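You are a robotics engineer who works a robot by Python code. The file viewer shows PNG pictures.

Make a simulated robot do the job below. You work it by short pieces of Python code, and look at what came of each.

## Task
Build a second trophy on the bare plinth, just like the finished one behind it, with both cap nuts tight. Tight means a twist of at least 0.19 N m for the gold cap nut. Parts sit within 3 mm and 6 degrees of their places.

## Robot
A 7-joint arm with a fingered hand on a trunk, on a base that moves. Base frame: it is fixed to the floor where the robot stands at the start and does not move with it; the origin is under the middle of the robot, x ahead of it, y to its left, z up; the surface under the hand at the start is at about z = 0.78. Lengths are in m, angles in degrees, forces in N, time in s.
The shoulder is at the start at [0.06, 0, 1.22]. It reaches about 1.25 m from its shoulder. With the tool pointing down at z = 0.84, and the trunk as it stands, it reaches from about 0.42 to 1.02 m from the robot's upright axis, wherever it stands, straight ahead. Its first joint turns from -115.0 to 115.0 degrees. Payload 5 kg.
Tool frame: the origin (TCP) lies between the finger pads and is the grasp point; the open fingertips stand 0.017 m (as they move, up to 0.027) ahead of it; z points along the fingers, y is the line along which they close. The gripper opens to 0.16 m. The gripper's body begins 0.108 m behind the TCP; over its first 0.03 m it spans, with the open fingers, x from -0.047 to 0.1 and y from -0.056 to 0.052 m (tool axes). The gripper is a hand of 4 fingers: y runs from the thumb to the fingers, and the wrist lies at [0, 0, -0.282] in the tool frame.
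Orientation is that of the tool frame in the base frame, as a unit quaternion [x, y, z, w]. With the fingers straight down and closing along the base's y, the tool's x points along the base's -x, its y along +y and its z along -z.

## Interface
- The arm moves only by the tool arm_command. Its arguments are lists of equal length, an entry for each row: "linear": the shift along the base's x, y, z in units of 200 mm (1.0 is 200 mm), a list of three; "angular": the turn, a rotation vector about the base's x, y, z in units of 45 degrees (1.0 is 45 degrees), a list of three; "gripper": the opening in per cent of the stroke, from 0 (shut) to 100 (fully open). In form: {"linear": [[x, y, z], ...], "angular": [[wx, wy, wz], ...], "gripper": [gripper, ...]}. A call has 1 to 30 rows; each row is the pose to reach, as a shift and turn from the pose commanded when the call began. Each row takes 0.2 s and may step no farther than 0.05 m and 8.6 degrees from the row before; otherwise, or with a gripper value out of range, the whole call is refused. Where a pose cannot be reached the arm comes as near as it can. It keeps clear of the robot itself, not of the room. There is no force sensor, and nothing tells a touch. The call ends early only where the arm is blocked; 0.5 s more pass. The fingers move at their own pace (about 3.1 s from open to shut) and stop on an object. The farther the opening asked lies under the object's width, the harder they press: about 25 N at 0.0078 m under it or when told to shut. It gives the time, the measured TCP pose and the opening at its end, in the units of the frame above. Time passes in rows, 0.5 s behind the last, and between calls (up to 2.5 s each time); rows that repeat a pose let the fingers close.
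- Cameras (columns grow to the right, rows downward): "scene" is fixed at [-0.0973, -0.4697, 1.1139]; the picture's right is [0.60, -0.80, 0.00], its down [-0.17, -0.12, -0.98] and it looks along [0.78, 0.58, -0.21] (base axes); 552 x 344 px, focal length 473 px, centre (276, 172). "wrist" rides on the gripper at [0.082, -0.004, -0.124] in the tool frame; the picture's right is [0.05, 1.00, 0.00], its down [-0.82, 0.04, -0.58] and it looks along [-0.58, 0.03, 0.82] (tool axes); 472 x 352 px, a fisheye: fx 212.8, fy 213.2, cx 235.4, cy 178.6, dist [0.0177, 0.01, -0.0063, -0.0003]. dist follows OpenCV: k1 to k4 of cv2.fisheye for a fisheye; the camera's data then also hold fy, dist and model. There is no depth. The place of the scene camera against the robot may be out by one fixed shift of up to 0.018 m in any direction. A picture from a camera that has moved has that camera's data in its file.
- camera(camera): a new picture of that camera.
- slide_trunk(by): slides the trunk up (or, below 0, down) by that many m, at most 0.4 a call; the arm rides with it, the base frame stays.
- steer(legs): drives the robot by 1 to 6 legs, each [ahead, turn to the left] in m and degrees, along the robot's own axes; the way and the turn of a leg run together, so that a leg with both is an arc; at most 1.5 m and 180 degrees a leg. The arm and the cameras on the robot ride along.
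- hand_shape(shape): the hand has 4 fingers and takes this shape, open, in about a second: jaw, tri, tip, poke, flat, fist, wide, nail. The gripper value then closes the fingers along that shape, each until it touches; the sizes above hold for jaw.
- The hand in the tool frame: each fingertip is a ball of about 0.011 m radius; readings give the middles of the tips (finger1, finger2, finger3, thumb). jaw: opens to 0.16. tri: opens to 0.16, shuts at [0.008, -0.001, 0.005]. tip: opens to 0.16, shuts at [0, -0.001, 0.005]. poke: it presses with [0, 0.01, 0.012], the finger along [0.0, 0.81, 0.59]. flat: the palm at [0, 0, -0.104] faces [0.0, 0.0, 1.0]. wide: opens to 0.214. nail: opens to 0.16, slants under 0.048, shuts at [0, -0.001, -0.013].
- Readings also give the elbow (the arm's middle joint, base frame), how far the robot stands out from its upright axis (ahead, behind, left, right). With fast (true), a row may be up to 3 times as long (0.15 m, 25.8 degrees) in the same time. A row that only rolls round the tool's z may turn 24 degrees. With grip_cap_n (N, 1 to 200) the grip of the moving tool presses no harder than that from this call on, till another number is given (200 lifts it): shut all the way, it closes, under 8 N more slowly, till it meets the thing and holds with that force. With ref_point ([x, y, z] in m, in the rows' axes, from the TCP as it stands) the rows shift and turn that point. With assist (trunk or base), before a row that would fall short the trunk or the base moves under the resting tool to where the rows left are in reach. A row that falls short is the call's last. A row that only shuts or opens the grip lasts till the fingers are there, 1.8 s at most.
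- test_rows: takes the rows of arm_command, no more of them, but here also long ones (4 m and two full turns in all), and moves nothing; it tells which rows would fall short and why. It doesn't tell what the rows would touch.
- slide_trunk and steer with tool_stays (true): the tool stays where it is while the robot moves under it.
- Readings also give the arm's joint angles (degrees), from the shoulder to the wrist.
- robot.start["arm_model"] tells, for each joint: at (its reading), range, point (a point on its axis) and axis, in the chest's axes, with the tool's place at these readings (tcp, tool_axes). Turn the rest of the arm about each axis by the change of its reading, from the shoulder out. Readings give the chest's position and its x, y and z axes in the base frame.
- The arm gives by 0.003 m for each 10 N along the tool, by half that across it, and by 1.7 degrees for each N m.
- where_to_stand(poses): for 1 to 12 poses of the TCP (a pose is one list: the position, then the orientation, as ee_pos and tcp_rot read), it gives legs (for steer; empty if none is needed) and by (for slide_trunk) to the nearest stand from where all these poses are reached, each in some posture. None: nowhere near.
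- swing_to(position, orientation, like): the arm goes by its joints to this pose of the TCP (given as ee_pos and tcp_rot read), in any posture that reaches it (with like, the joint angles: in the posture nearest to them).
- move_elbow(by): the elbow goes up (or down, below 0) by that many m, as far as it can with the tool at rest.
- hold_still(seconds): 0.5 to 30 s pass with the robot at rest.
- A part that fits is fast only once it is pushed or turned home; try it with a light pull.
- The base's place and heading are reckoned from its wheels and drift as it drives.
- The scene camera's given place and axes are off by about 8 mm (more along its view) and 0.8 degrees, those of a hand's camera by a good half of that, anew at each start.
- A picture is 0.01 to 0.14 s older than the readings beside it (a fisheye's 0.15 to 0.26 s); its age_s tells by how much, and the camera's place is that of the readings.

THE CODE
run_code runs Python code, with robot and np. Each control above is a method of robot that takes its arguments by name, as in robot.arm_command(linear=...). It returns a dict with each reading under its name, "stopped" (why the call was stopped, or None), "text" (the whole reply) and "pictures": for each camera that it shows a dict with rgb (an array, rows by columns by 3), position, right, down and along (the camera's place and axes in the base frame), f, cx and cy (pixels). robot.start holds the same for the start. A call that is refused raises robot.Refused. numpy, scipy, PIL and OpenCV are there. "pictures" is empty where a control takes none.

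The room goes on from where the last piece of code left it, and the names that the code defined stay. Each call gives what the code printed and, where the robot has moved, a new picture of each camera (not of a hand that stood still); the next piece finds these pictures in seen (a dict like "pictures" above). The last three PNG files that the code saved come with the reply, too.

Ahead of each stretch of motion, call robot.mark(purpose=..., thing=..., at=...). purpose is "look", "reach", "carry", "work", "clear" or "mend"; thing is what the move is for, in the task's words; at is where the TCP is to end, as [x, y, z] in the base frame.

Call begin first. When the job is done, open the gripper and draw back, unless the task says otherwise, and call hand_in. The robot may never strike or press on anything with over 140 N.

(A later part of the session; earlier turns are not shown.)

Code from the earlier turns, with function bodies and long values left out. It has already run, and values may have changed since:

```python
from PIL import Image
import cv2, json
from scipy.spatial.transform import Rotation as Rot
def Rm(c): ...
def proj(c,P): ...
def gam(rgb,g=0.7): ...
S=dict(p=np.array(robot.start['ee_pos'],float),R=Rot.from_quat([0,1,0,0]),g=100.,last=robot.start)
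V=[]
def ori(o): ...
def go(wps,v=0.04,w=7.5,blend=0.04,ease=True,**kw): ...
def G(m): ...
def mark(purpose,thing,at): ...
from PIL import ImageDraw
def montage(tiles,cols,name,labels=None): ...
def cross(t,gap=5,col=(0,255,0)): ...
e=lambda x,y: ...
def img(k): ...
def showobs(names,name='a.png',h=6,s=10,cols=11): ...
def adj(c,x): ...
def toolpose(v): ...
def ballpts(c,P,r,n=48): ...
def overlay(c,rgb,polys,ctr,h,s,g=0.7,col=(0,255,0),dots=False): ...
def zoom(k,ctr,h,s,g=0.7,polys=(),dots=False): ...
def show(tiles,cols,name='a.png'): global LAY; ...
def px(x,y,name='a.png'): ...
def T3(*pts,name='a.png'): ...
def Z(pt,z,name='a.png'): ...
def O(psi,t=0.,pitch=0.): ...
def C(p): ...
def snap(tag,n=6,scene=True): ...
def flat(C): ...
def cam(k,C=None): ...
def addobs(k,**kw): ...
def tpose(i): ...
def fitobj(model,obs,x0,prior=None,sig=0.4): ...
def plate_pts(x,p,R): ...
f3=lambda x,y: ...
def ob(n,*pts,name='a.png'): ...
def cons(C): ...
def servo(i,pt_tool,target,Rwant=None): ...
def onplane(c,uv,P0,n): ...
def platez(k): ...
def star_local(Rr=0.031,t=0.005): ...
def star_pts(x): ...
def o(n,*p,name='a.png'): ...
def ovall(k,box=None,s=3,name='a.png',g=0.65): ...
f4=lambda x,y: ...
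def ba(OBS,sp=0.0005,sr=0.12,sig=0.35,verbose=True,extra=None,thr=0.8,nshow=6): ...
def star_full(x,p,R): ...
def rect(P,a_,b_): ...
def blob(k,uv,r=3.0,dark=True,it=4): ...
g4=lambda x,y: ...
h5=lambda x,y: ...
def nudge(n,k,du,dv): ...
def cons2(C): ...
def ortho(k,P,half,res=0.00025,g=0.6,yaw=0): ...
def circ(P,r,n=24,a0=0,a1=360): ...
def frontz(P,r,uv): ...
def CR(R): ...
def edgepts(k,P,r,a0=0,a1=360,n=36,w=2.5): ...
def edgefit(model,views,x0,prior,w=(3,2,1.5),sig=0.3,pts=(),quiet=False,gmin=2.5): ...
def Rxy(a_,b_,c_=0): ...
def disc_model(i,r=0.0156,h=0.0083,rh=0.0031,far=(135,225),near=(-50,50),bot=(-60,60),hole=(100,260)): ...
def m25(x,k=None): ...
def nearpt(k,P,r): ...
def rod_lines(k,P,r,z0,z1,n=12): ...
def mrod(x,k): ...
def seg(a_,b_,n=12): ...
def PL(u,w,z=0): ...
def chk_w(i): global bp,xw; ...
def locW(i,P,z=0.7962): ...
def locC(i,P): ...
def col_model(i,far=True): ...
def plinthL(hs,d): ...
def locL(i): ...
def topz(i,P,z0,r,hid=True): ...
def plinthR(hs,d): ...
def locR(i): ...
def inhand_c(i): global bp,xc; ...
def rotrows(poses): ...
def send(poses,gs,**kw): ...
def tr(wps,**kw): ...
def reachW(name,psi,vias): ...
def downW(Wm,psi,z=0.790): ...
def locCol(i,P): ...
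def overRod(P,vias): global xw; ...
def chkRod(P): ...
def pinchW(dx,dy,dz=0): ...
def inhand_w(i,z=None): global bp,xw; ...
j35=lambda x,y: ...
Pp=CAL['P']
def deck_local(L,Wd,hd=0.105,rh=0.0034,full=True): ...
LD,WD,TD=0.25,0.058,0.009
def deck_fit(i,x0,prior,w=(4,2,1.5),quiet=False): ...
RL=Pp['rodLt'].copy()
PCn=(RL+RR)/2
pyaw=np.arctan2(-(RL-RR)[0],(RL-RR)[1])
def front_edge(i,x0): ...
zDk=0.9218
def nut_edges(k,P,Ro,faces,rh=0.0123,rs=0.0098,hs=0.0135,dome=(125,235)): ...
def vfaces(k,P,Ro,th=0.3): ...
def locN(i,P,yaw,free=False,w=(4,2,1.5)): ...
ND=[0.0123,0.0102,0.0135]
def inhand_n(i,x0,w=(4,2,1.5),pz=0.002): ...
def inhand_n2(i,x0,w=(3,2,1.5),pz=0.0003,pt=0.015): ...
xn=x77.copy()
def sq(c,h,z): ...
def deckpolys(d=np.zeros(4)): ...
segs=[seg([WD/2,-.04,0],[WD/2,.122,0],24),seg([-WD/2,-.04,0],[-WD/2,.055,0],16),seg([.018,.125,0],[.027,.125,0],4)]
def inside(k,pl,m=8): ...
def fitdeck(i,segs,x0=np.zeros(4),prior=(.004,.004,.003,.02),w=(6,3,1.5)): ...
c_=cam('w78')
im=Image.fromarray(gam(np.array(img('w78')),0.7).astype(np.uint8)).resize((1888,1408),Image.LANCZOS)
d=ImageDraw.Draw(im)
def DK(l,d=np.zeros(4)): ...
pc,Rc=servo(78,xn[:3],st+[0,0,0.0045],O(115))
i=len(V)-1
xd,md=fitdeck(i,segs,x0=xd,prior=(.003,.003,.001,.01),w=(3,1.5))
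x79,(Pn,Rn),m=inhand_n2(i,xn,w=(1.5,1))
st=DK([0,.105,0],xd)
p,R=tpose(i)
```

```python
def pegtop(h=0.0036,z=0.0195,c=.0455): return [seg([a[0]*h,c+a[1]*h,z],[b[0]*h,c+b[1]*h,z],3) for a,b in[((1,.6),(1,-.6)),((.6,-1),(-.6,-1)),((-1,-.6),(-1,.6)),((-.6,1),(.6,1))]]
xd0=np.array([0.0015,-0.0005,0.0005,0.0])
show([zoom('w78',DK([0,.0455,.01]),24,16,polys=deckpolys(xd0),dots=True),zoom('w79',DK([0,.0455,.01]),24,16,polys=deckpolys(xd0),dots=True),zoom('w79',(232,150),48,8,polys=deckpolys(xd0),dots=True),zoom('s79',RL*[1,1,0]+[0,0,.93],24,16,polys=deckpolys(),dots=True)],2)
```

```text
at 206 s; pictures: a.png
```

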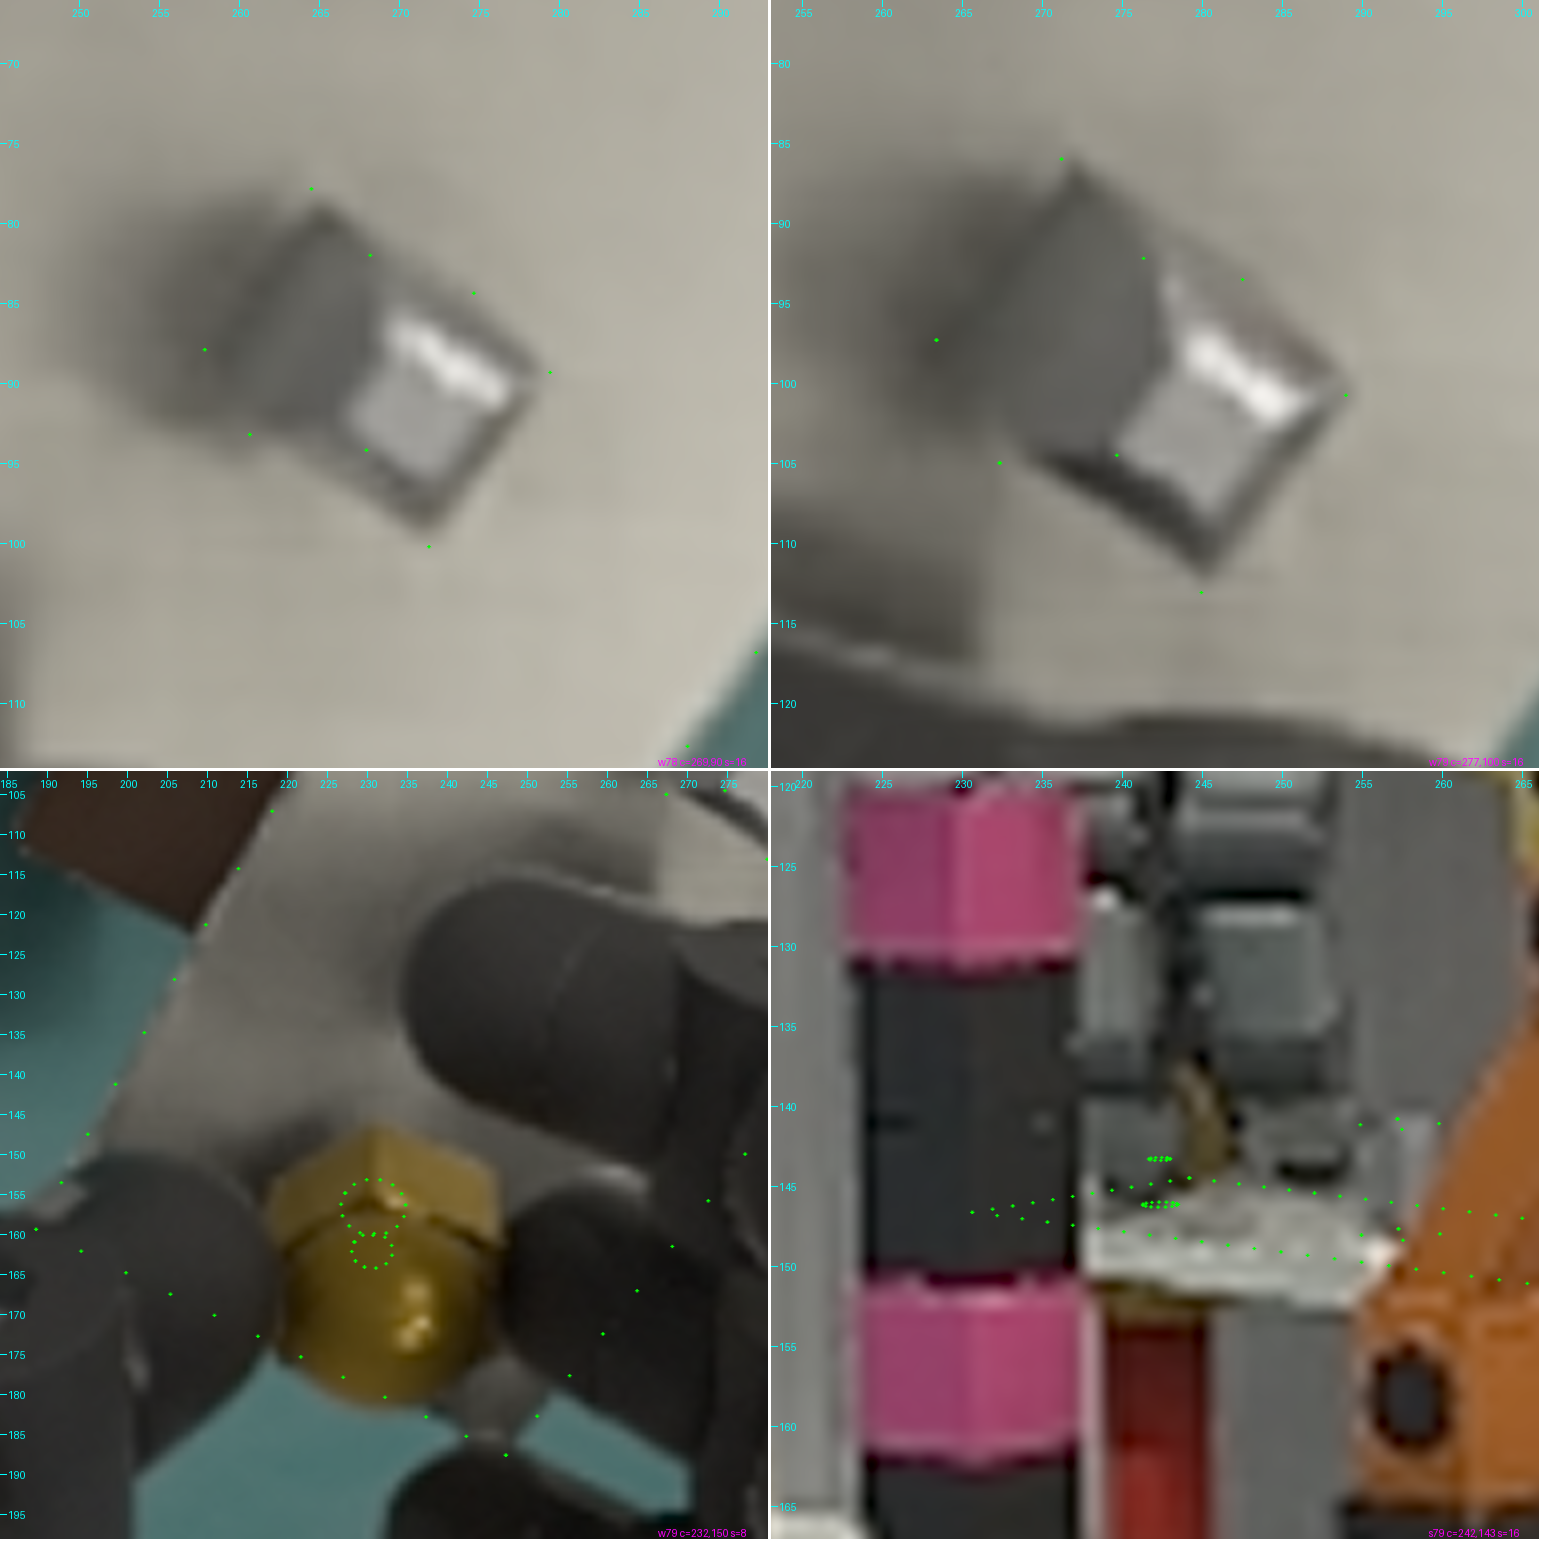

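```python
def roll(dpsi,ctr,dz=0.,dxy=(0,0),step=15.,g=None,**kw):
    """turn about the tool z through tool point ctr; dpsi>0 is counter-clockwise seen from above"""
    n=max(1,int(np.ceil(abs(dpsi)/step+(1 if abs(dpsi)>2*step else 0)-1e-6))); stp=np.ones(n)
    if abs(dpsi)>2*step: stp[0]=.55; stp[-1]=.45
    u=np.cumsum(stp)/stp.sum(); c3=np.r_[ctr[:2],0]; A=S['p']+S['R'].apply(c3); ps=[]
    for t in u:
        R=S['R']*Rot.from_euler('z',-dpsi*t,degrees=True); ps.append((A-R.apply(c3)+t*np.r_[dxy,dz],R))
    gs=[S['g'] if g is None else g]*n
    return send(ps,gs,**kw)
mark('work','gold cap nut',[0.9407,0.4307,0.943])
try: roll(-120,(0.0,0.003),dz=-0.001)
except robot.Refused as e:
    print(e); roll(-120,(0.0,0.003),dz=-0.001,step=8.4)
snap('turn 120'); i=len(V)-1
show([zoom('w%d'%i,(232,160),30,14),zoom('w%d'%i,(232,150),105,4,polys=deckpolys(xd0),dots=True)],2)
```

```text
V80 turn 120: tp=[0.9402 0.427  0.9461] cam-cmd=[ 2.3  2.  -1.6] read-cmd=[ 2.9  3.9 -0.6] dR=[-0.13  0.18  0.07] op=0.0152 J=[-19.2, 75.9, 23.0, 50.9, -26.3, 57.9, -45.0]
   tips=[[29.6, 13.7, 5.1], [0.3, 22.3, 6.4], [-30.4, 13.4, 4.8], [-0.3, -20.2, 3.6]]
at 208 s; pictures: scene, wrist, a.png
```

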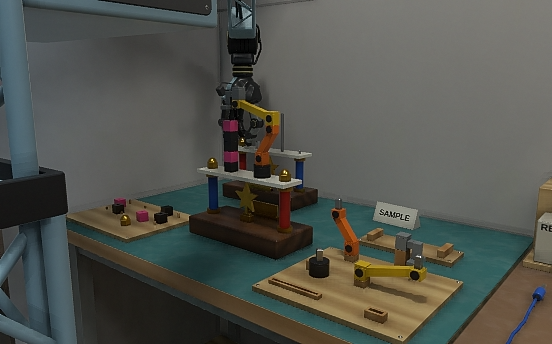

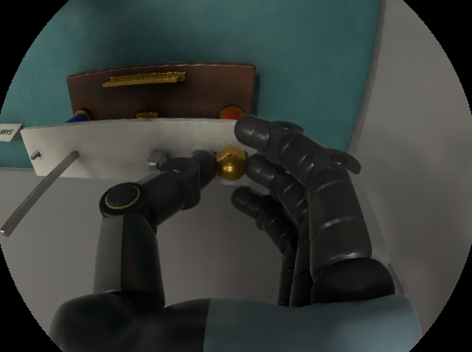

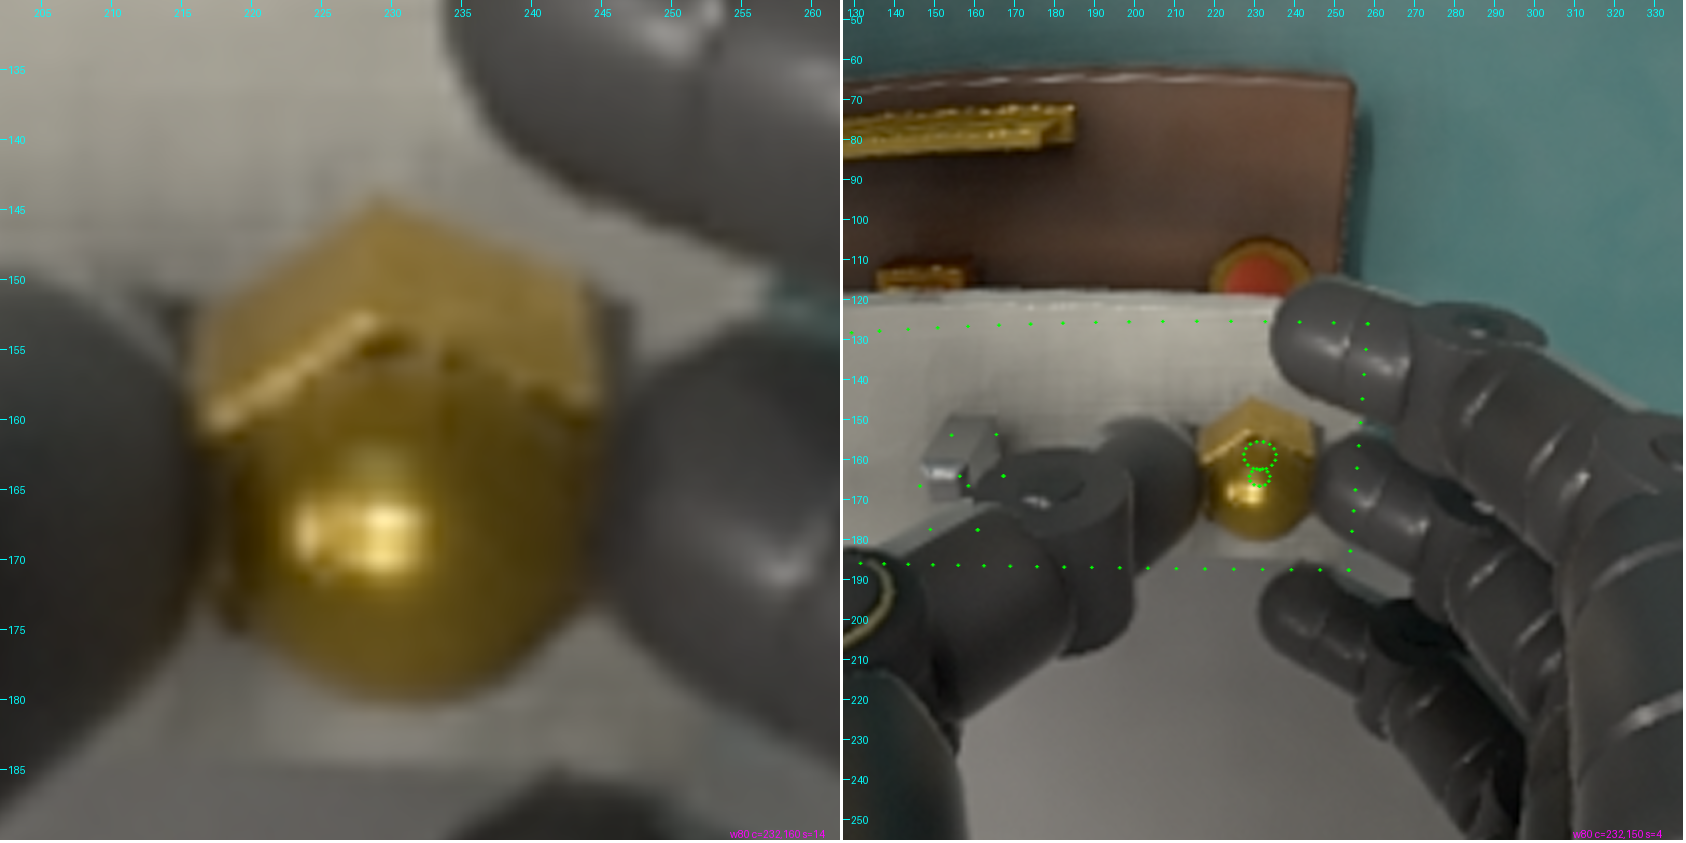

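```python
def decksegs(i,spec):
    """spec: list of (side,a,b); side in '+x','-x','+y','-y'; takes the silhouette edge"""
    c_=cam('w%d'%i); l=Rot.from_euler('z',-pyaw).apply(c_['position']-np.r_[PCn[:2],zDk]); out=[]
    for sd,a,b in spec:
        s_=1 if sd[0]=='+' else -1; n=max(4,int(abs(b-a)/0.005))
        if sd[1]=='x': z=-0.009 if s_*l[0]>WD/2 else 0; out.append(seg([s_*WD/2,a,z],[s_*WD/2,b,z],n))
        else: z=-0.009 if s_*l[1]>.125 else 0; out.append(seg([a,s_*.125,z],[b,s_*.125,z],n))
    return out
def nut_on(i,st,z0,yaw0,w=(3,2,1.5),free=0.0003):
    k='w%d'%i; fs=vfaces(k,st+[0,0,z0],Rxy(0,0,np.radians(yaw0)))
    m=lambda x,k=k:nut_edges(k,st+np.r_[x[2:4],x[0]],Rxy(0,0,x[1]),fs,*ND)[:-1]+nut_edges(k,st+np.r_[x[2:4],x[0]],Rxy(0,0,x[1]),fs,*ND)[-1:]
    x=edgefit(m,[k],np.array([z0,np.radians(yaw0),0,0]),np.array([.003,.3,free,free]),w=w); return x,m(x)
sg=decksegs(80,[('-x',-.12,.09),('+x',-.12,.02),('+x',.098,.108),('-y',-.02,.02)])
xd,md=fitdeck(80,sg,x0=[-.001,-.001,0,0],prior=(.003,.003,.001,.01),w=(4,2,1.5))
st=DK([0,.105,0],xd); p,R=tpose(80); print(st,p+R.apply(xn[:3]))
x,m=nut_on(80,st,0.004,-5+180-8,free=0.0005); print(x)
show([zoom('w80',(232,160),30,14,polys=m,dots=True),zoom('w80',(140,150),140,3,polys=deckpolys(xd)+md,dots=True)],2)
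```

```text
edgefit rms 1.16 x [-0.0037  0.0018  0.001  -0.0199] sd [0.0001 0.0006 0.0004 0.001 ]
[0.939  0.4322 0.9228] [0.9404 0.4296 0.9262]
edgefit rms 1.09 x [ 0.0022  3.2061  0.0007 -0.0021] sd [0.0005 0.0283 0.0003 0.0001]
[ 0.0022  3.2061  0.0007 -0.0021]
at 208 s; pictures: a.png
```

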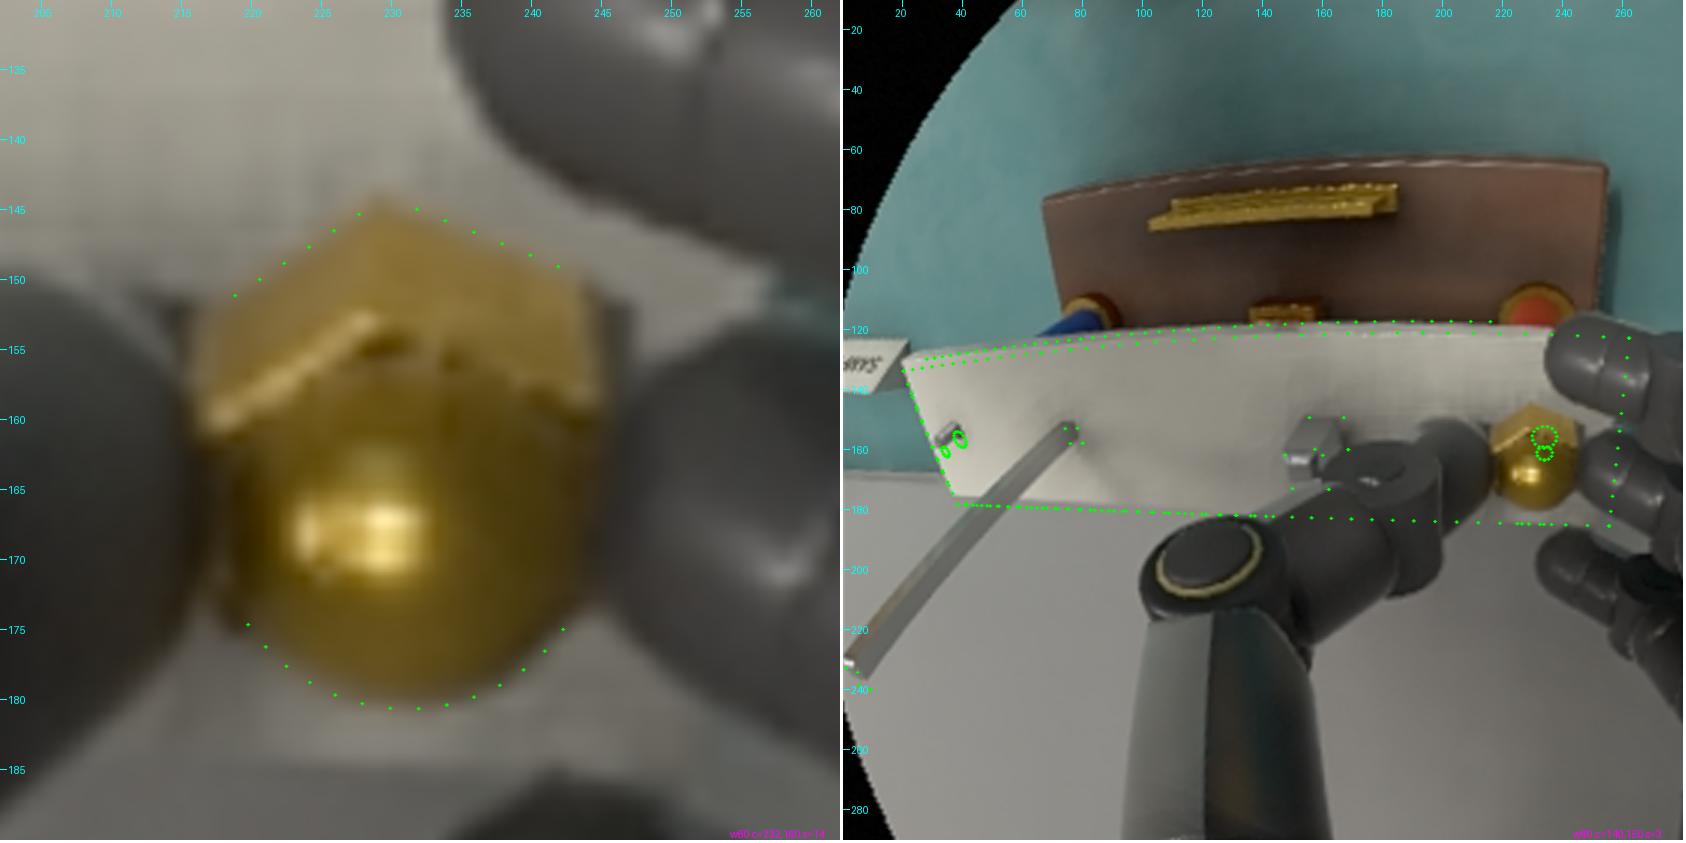

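```python
c=DK([0,-.07,-.03])
show([zoom('s77',c,45,7),zoom('s79',c,45,7),zoom('s80',c,45,7)],3)
def shift(k0,k1,box):
    a=cv2.cvtColor(np.array(img(k0),np.float32),cv2.COLOR_RGB2GRAY); b=cv2.cvtColor(np.array(img(k1),np.float32),cv2.COLOR_RGB2GRAY)
    x0,y0,x1,y1=box; M=np.array([[1,0,x0],[0,1,y0]],np.float32)
    cc,M=cv2.findTransformECC(a[y0:y1,x0:x1].copy(),b,M,cv2.MOTION_TRANSLATION,(3,100,1e-6),None,1); return (M[:,2]-[x0,y0]).round(2),round(cc,4)
for k in('s78','s79','s80'):
    print(k,'deck end',shift('s77',k,(288,143,318,166)),'plinth',shift('s77',k,(298,183,324,210)),'rod',shift('s77',k,(279,108,290,146)),'ref',shift('s77',k,(370,200,425,232)))
```

```text
s78 deck end (array([-0.04,  0.11]), 0.8623) plinth (array([0.01, 0.14]), 0.9806) rod (array([-0.25, -0.25]), 0.7917) ref (array([ 0., -0.]), 0.9998)
s79 deck end (array([0.03, 0.06]), 0.8708) plinth (array([-0.01,  0.12]), 0.9811) rod (array([-0.14, -0.43]), 0.795) ref (array([ 0., -0.]), 0.9998)
s80 deck end (array([-0.02, -0.02]), 0.9748) plinth (array([0.02, 0.  ]), 0.9979) rod (array([-0.03, -0.14]), 0.9589) ref (array([ 0., -0.]), 0.9998)
at 208 s; pictures: a.png
```

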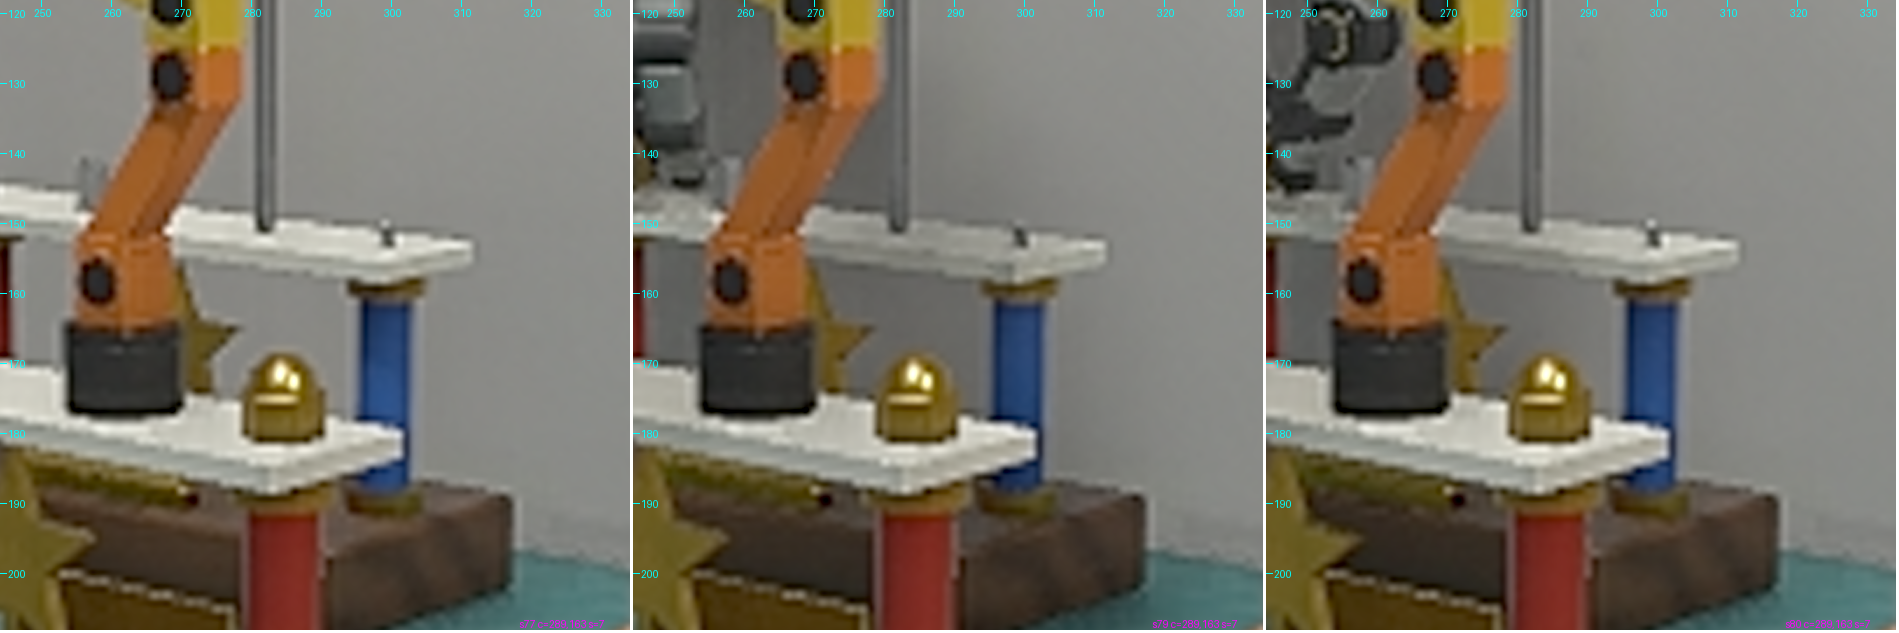

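```python
roll(-140,(0.0,0.002),dz=-0.0012)
snap('turn 260'); i=len(V)-1
c=np.r_[RL[:2],.93]
show([zoom('w%d'%i,(232,160),30,12),zoom('w%d'%i,(232,150),120,3,polys=deckpolys(),dots=True),zoom('s80',c,15,24,polys=deckpolys(),dots=True),zoom('s%d'%i,c,15,24,polys=deckpolys(),dots=True)],2)
```

```text
V81 turn 260: tp=[0.9398 0.4299 0.9473] cam-cmd=[2.9 1.2 0.8] read-cmd=[ 1.6  1.9 -0.6] dR=[0.11 0.09 0.02] op=0.0144 J=[-29.3, 74.0, -1.3, 51.3, 2.1, 55.0, 82.8]
   tips=[[29.6, 13.7, 5.1], [-0.5, 21.5, 5.7], [-30.4, 13.4, 4.8], [0.3, -20.7, 5.2]]
at 210 s; pictures: scene, wrist, a.png
```

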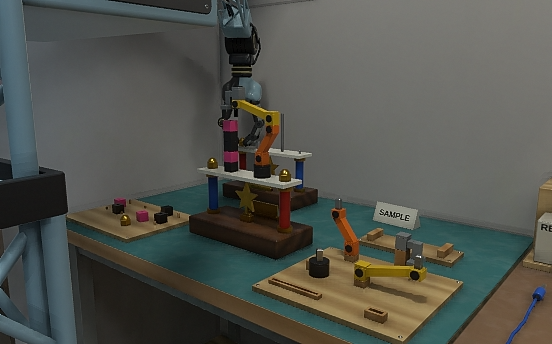

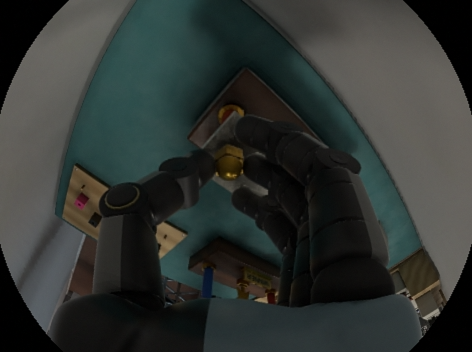

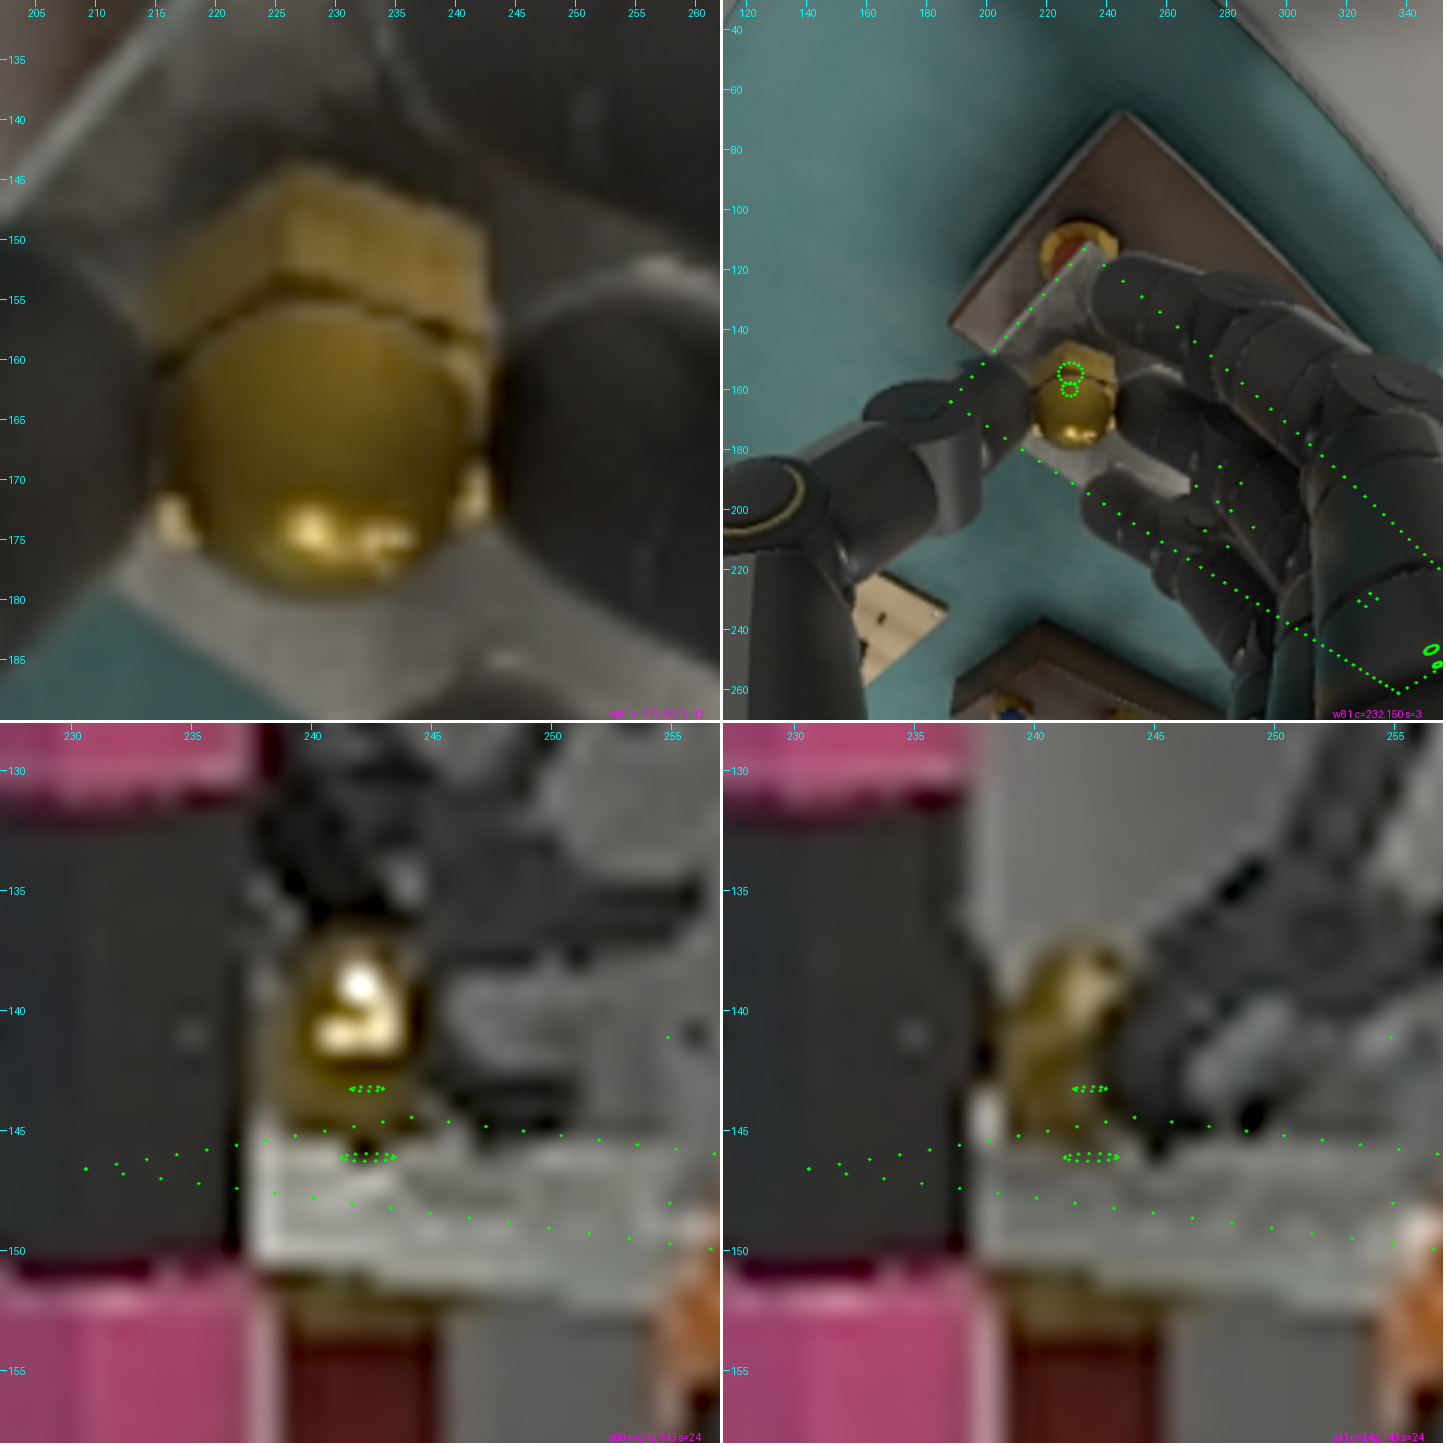

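```python
def rollpath(angs,dzs,gs,ctr,dxy=(0,0),**kw):
    """rows given as cumulative turn (deg, ccw +), height change and opening (m)"""
    c3=np.r_[ctr[:2],0]; A=S['p']+S['R'].apply(c3); ps=[]; a1=angs[-1] if angs[-1] else 1
    for a,dz in zip(angs,dzs):
        R=S['R']*Rot.from_euler('z',-a,degrees=True); ps.append((A-R.apply(c3)+np.r_[np.array(dxy)*a/a1,dz],R))
    return send(ps,[G(g) for g in gs],**kw)
print(S['p'])
angs=[0,0,8,28,50,72,94,116,138,160,182,204,226,243,251]
dzs=[.002,.008,.012,.012,.012,.012,.012,.012,.012,.012,.010,.006,.001,-.0015,-.002]
gs=[.022,.028,.034]+[.036]*12
mark('work','gold cap nut',[0.9407,0.4307,0.944])
try: rollpath(angs,dzs,gs,(0,0.002))
except robot.Refused as e: print(e)
```

```text
[0.9369 0.4287 0.9465]
row 11 steps farther than a row can; nothing moved
at 210 s; pictures: scene, wrist
```

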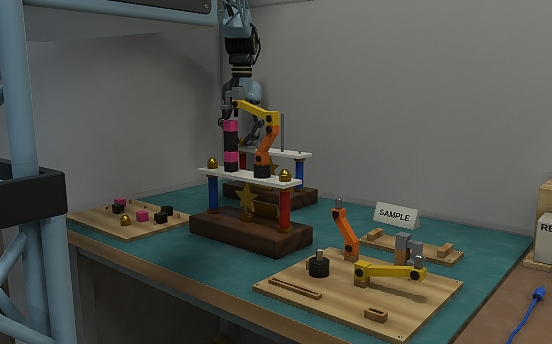

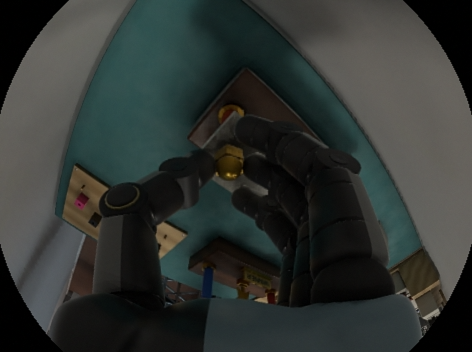

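```python
angs=[0,2,10,28,50,72,94,116,138,160,182,204,224,236,244,249,251]
dzs=[.002,.008,.012,.012,.012,.012,.012,.012,.012,.011,.010,.009,.008,.007,.002,-.001,-.002]
gs=[.022,.028,.034]+[.036]*13+[.033]
rollpath(angs,dzs,gs,(0,0.002))
snap('regrip'); i=len(V)-1
show([zoom('w%d'%i,(232,160),30,12),zoom('w%d'%i,(232,150),120,3,polys=deckpolys(),dots=True),zoom('s81',c,15,24,polys=deckpolys(),dots=True),zoom('s%d'%i,c,15,24,polys=deckpolys(),dots=True)],2)
```

```text
V82 regrip: tp=[0.9437 0.4289 0.9426] cam-cmd=[ 3.7  1.3 -1.9] read-cmd=[ 2.5  0.9 -1.8] dR=[-0.16 -0.24  0.27] op=0.0335 J=[-10.6, 82.9, 48.8, 50.2, -55.4, 65.2, -146.1]
   tips=[[30.5, 27.4, 5.6], [0.3, 26.3, 6.1], [-30.0, 26.5, 5.8], [0.1, -28.6, 2.8]]
at 214 s; pictures: scene, wrist, a.png
```

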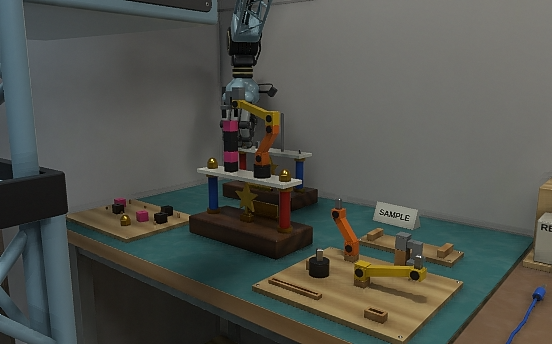

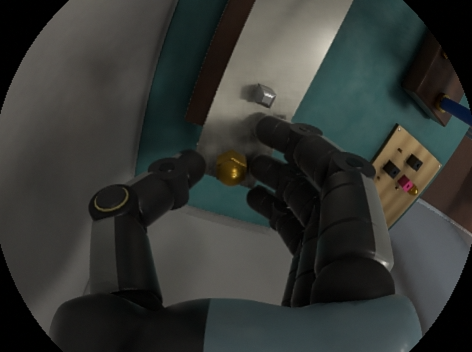

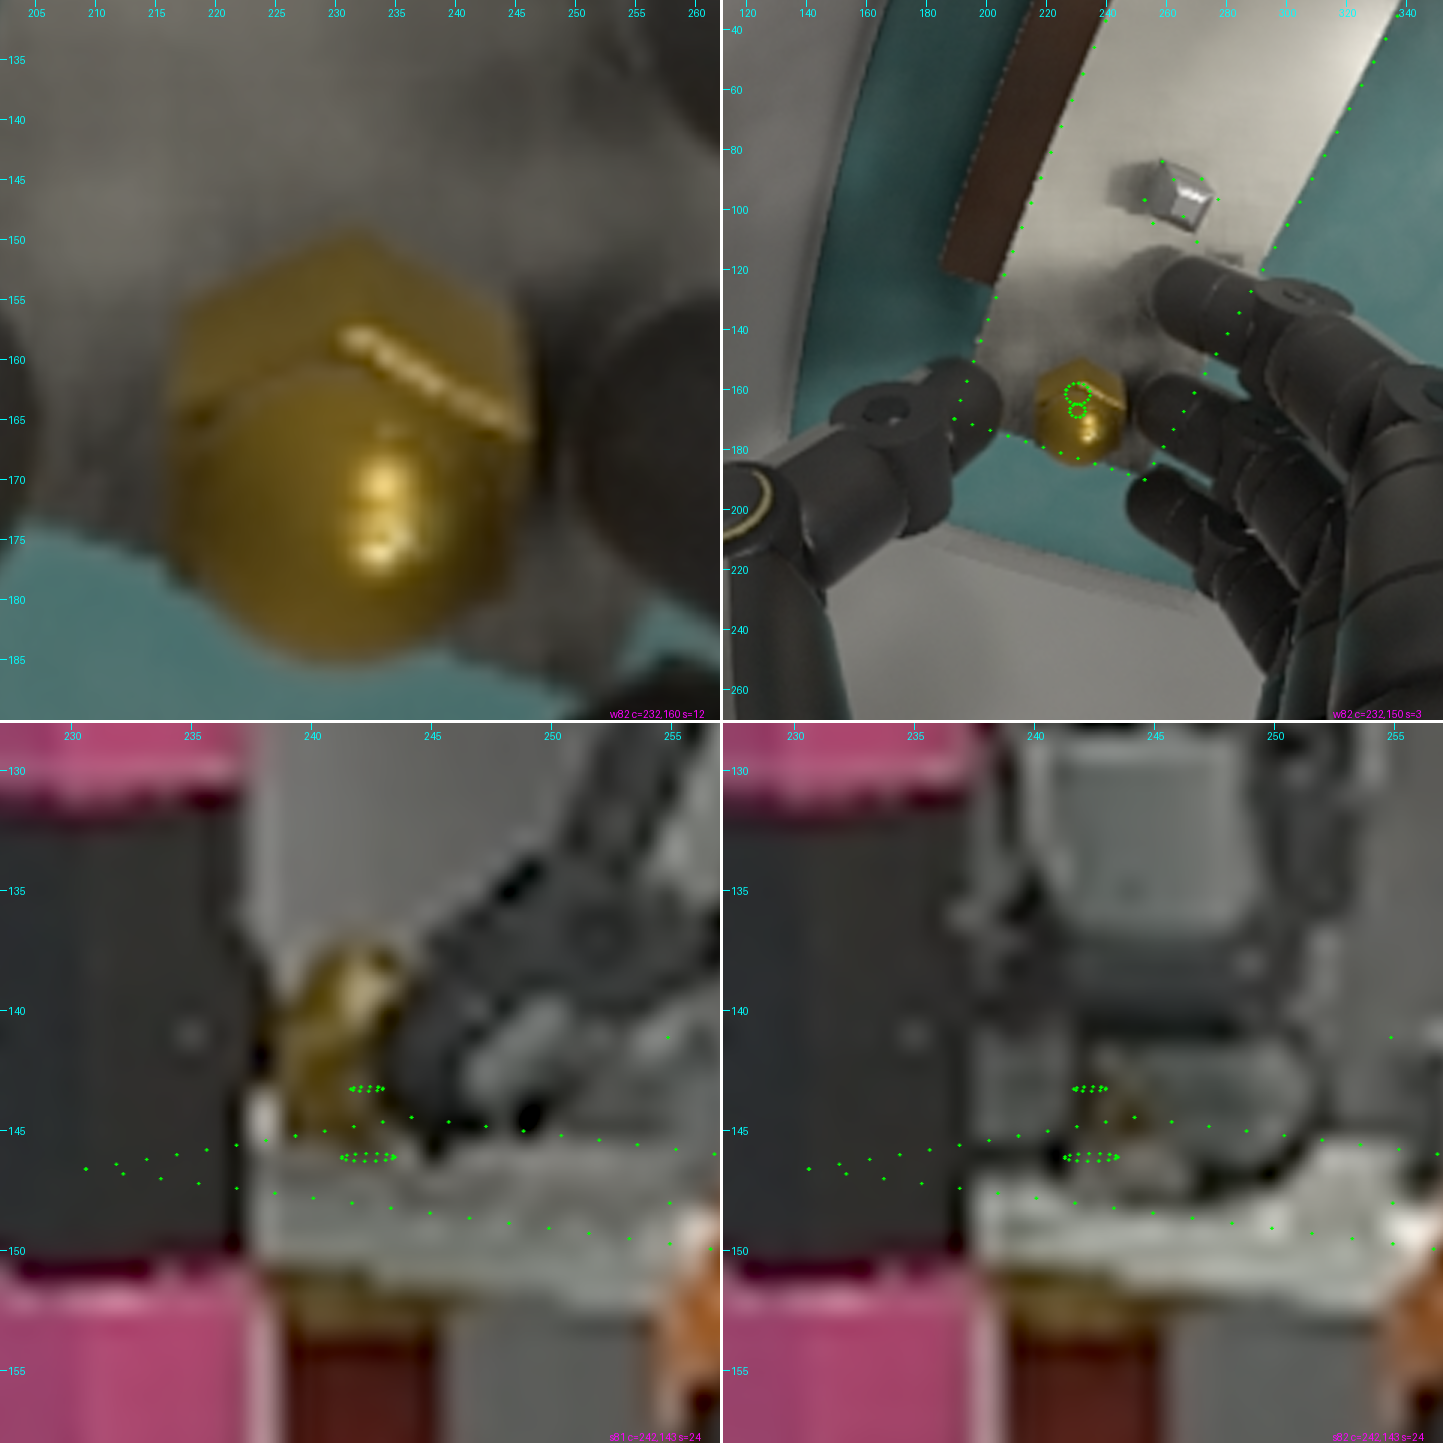

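```python
sg=decksegs(82,[('+x',-.04,.09),('-x',-.04,.06),('+y',.011,.02),('+y',-.018,-.008)])
xd,md=fitdeck(82,sg,x0=[0,-.001,0,0],prior=(.003,.003,.001,.01),w=(4,2,1.5))
st=DK([0,.105,0],xd); p,R=tpose(82); print(st,p)
x,m=nut_on(82,st,0.003,106+180,free=0.0004); print(x, 'in tool',R.inv().apply(st+np.r_[x[2:4],x[0]]-p))
show([zoom('w82',(232,165),30,14,polys=m+md,dots=True),zoom('w82',(250,110),105,4,polys=deckpolys(xd),dots=True)],2)
```

```text
edgefit rms 0.53 x [ 0.0007 -0.0001 -0.001  -0.0012] sd [0.0001 0.0002 0.0002 0.0014]
[0.9415 0.4304 0.9208] [0.9437 0.4289 0.9426]
edgefit rms 0.91 x [ 0.0021  4.961  -0.0011  0.0005] sd [0.0004 0.0289 0.0001 0.0003]
[ 0.0021  4.961  -0.0011  0.0005] in tool [-0.0029  0.0026  0.0197]
at 214 s; pictures: a.png
```

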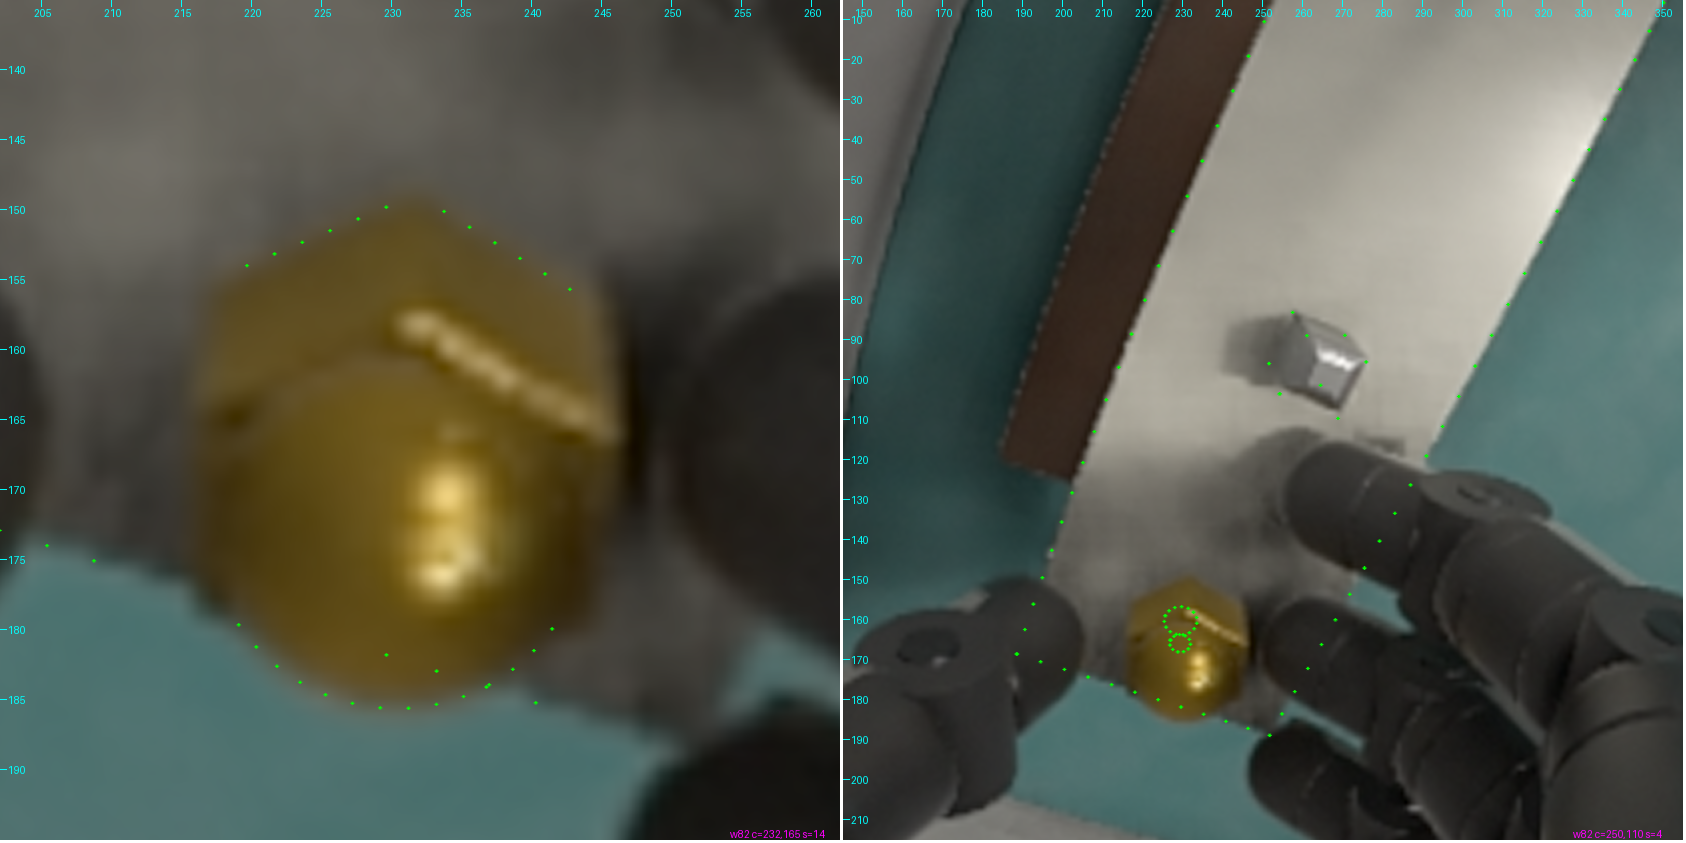

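```python
pc=S['p']+S['R'].apply([-0.002,0.001,0.])+[0,0,0.0005]
send([(pc,S['R'])]*4,[G(.026),G(.016),G(.008),G(.008)],grip_cap_n=20)
print(S['last']['opening'],np.array(S['last']['fingertips'])*1000)
if S['last']['opening']<0.024:
    roll(-120,(-0.0003,0.0012),dz=-0.0005,step=12)
snap('turn 380'); i=len(V)-1
show([zoom('w%d'%i,(232,160),30,12),zoom('w%d'%i,(232,150),120,3,polys=deckpolys(),dots=True),zoom('s80',c,15,24,polys=deckpolys(),dots=True),zoom('s%d'%i,c,15,24,polys=deckpolys(),dots=True)],2)
```

```text
0.0203 [[ 30.4  13.4   3.7]
 [ -0.1  22.8   6.4]
 [-29.2  12.8   3.8]
 [  0.9 -20.    2.1]]
V83 turn 380: tp=[0.9383 0.4274 0.9436] cam-cmd=[ 1.6 -0.8 -0.9] read-cmd=[ 3.2 -0.6 -0.6] dR=[-0.21  0.05  0.44] op=0.0165 J=[-15.2, 78.3, 33.9, 51.1, -39.0, 60.0, -31.1]
   tips=[[29.5, 9.1, 2.8], [-0.2, 23.6, 6.5], [-30.0, 9.3, 2.2], [0.2, -17.9, 3.4]]
at 219 s; pictures: scene, wrist, a.png
```

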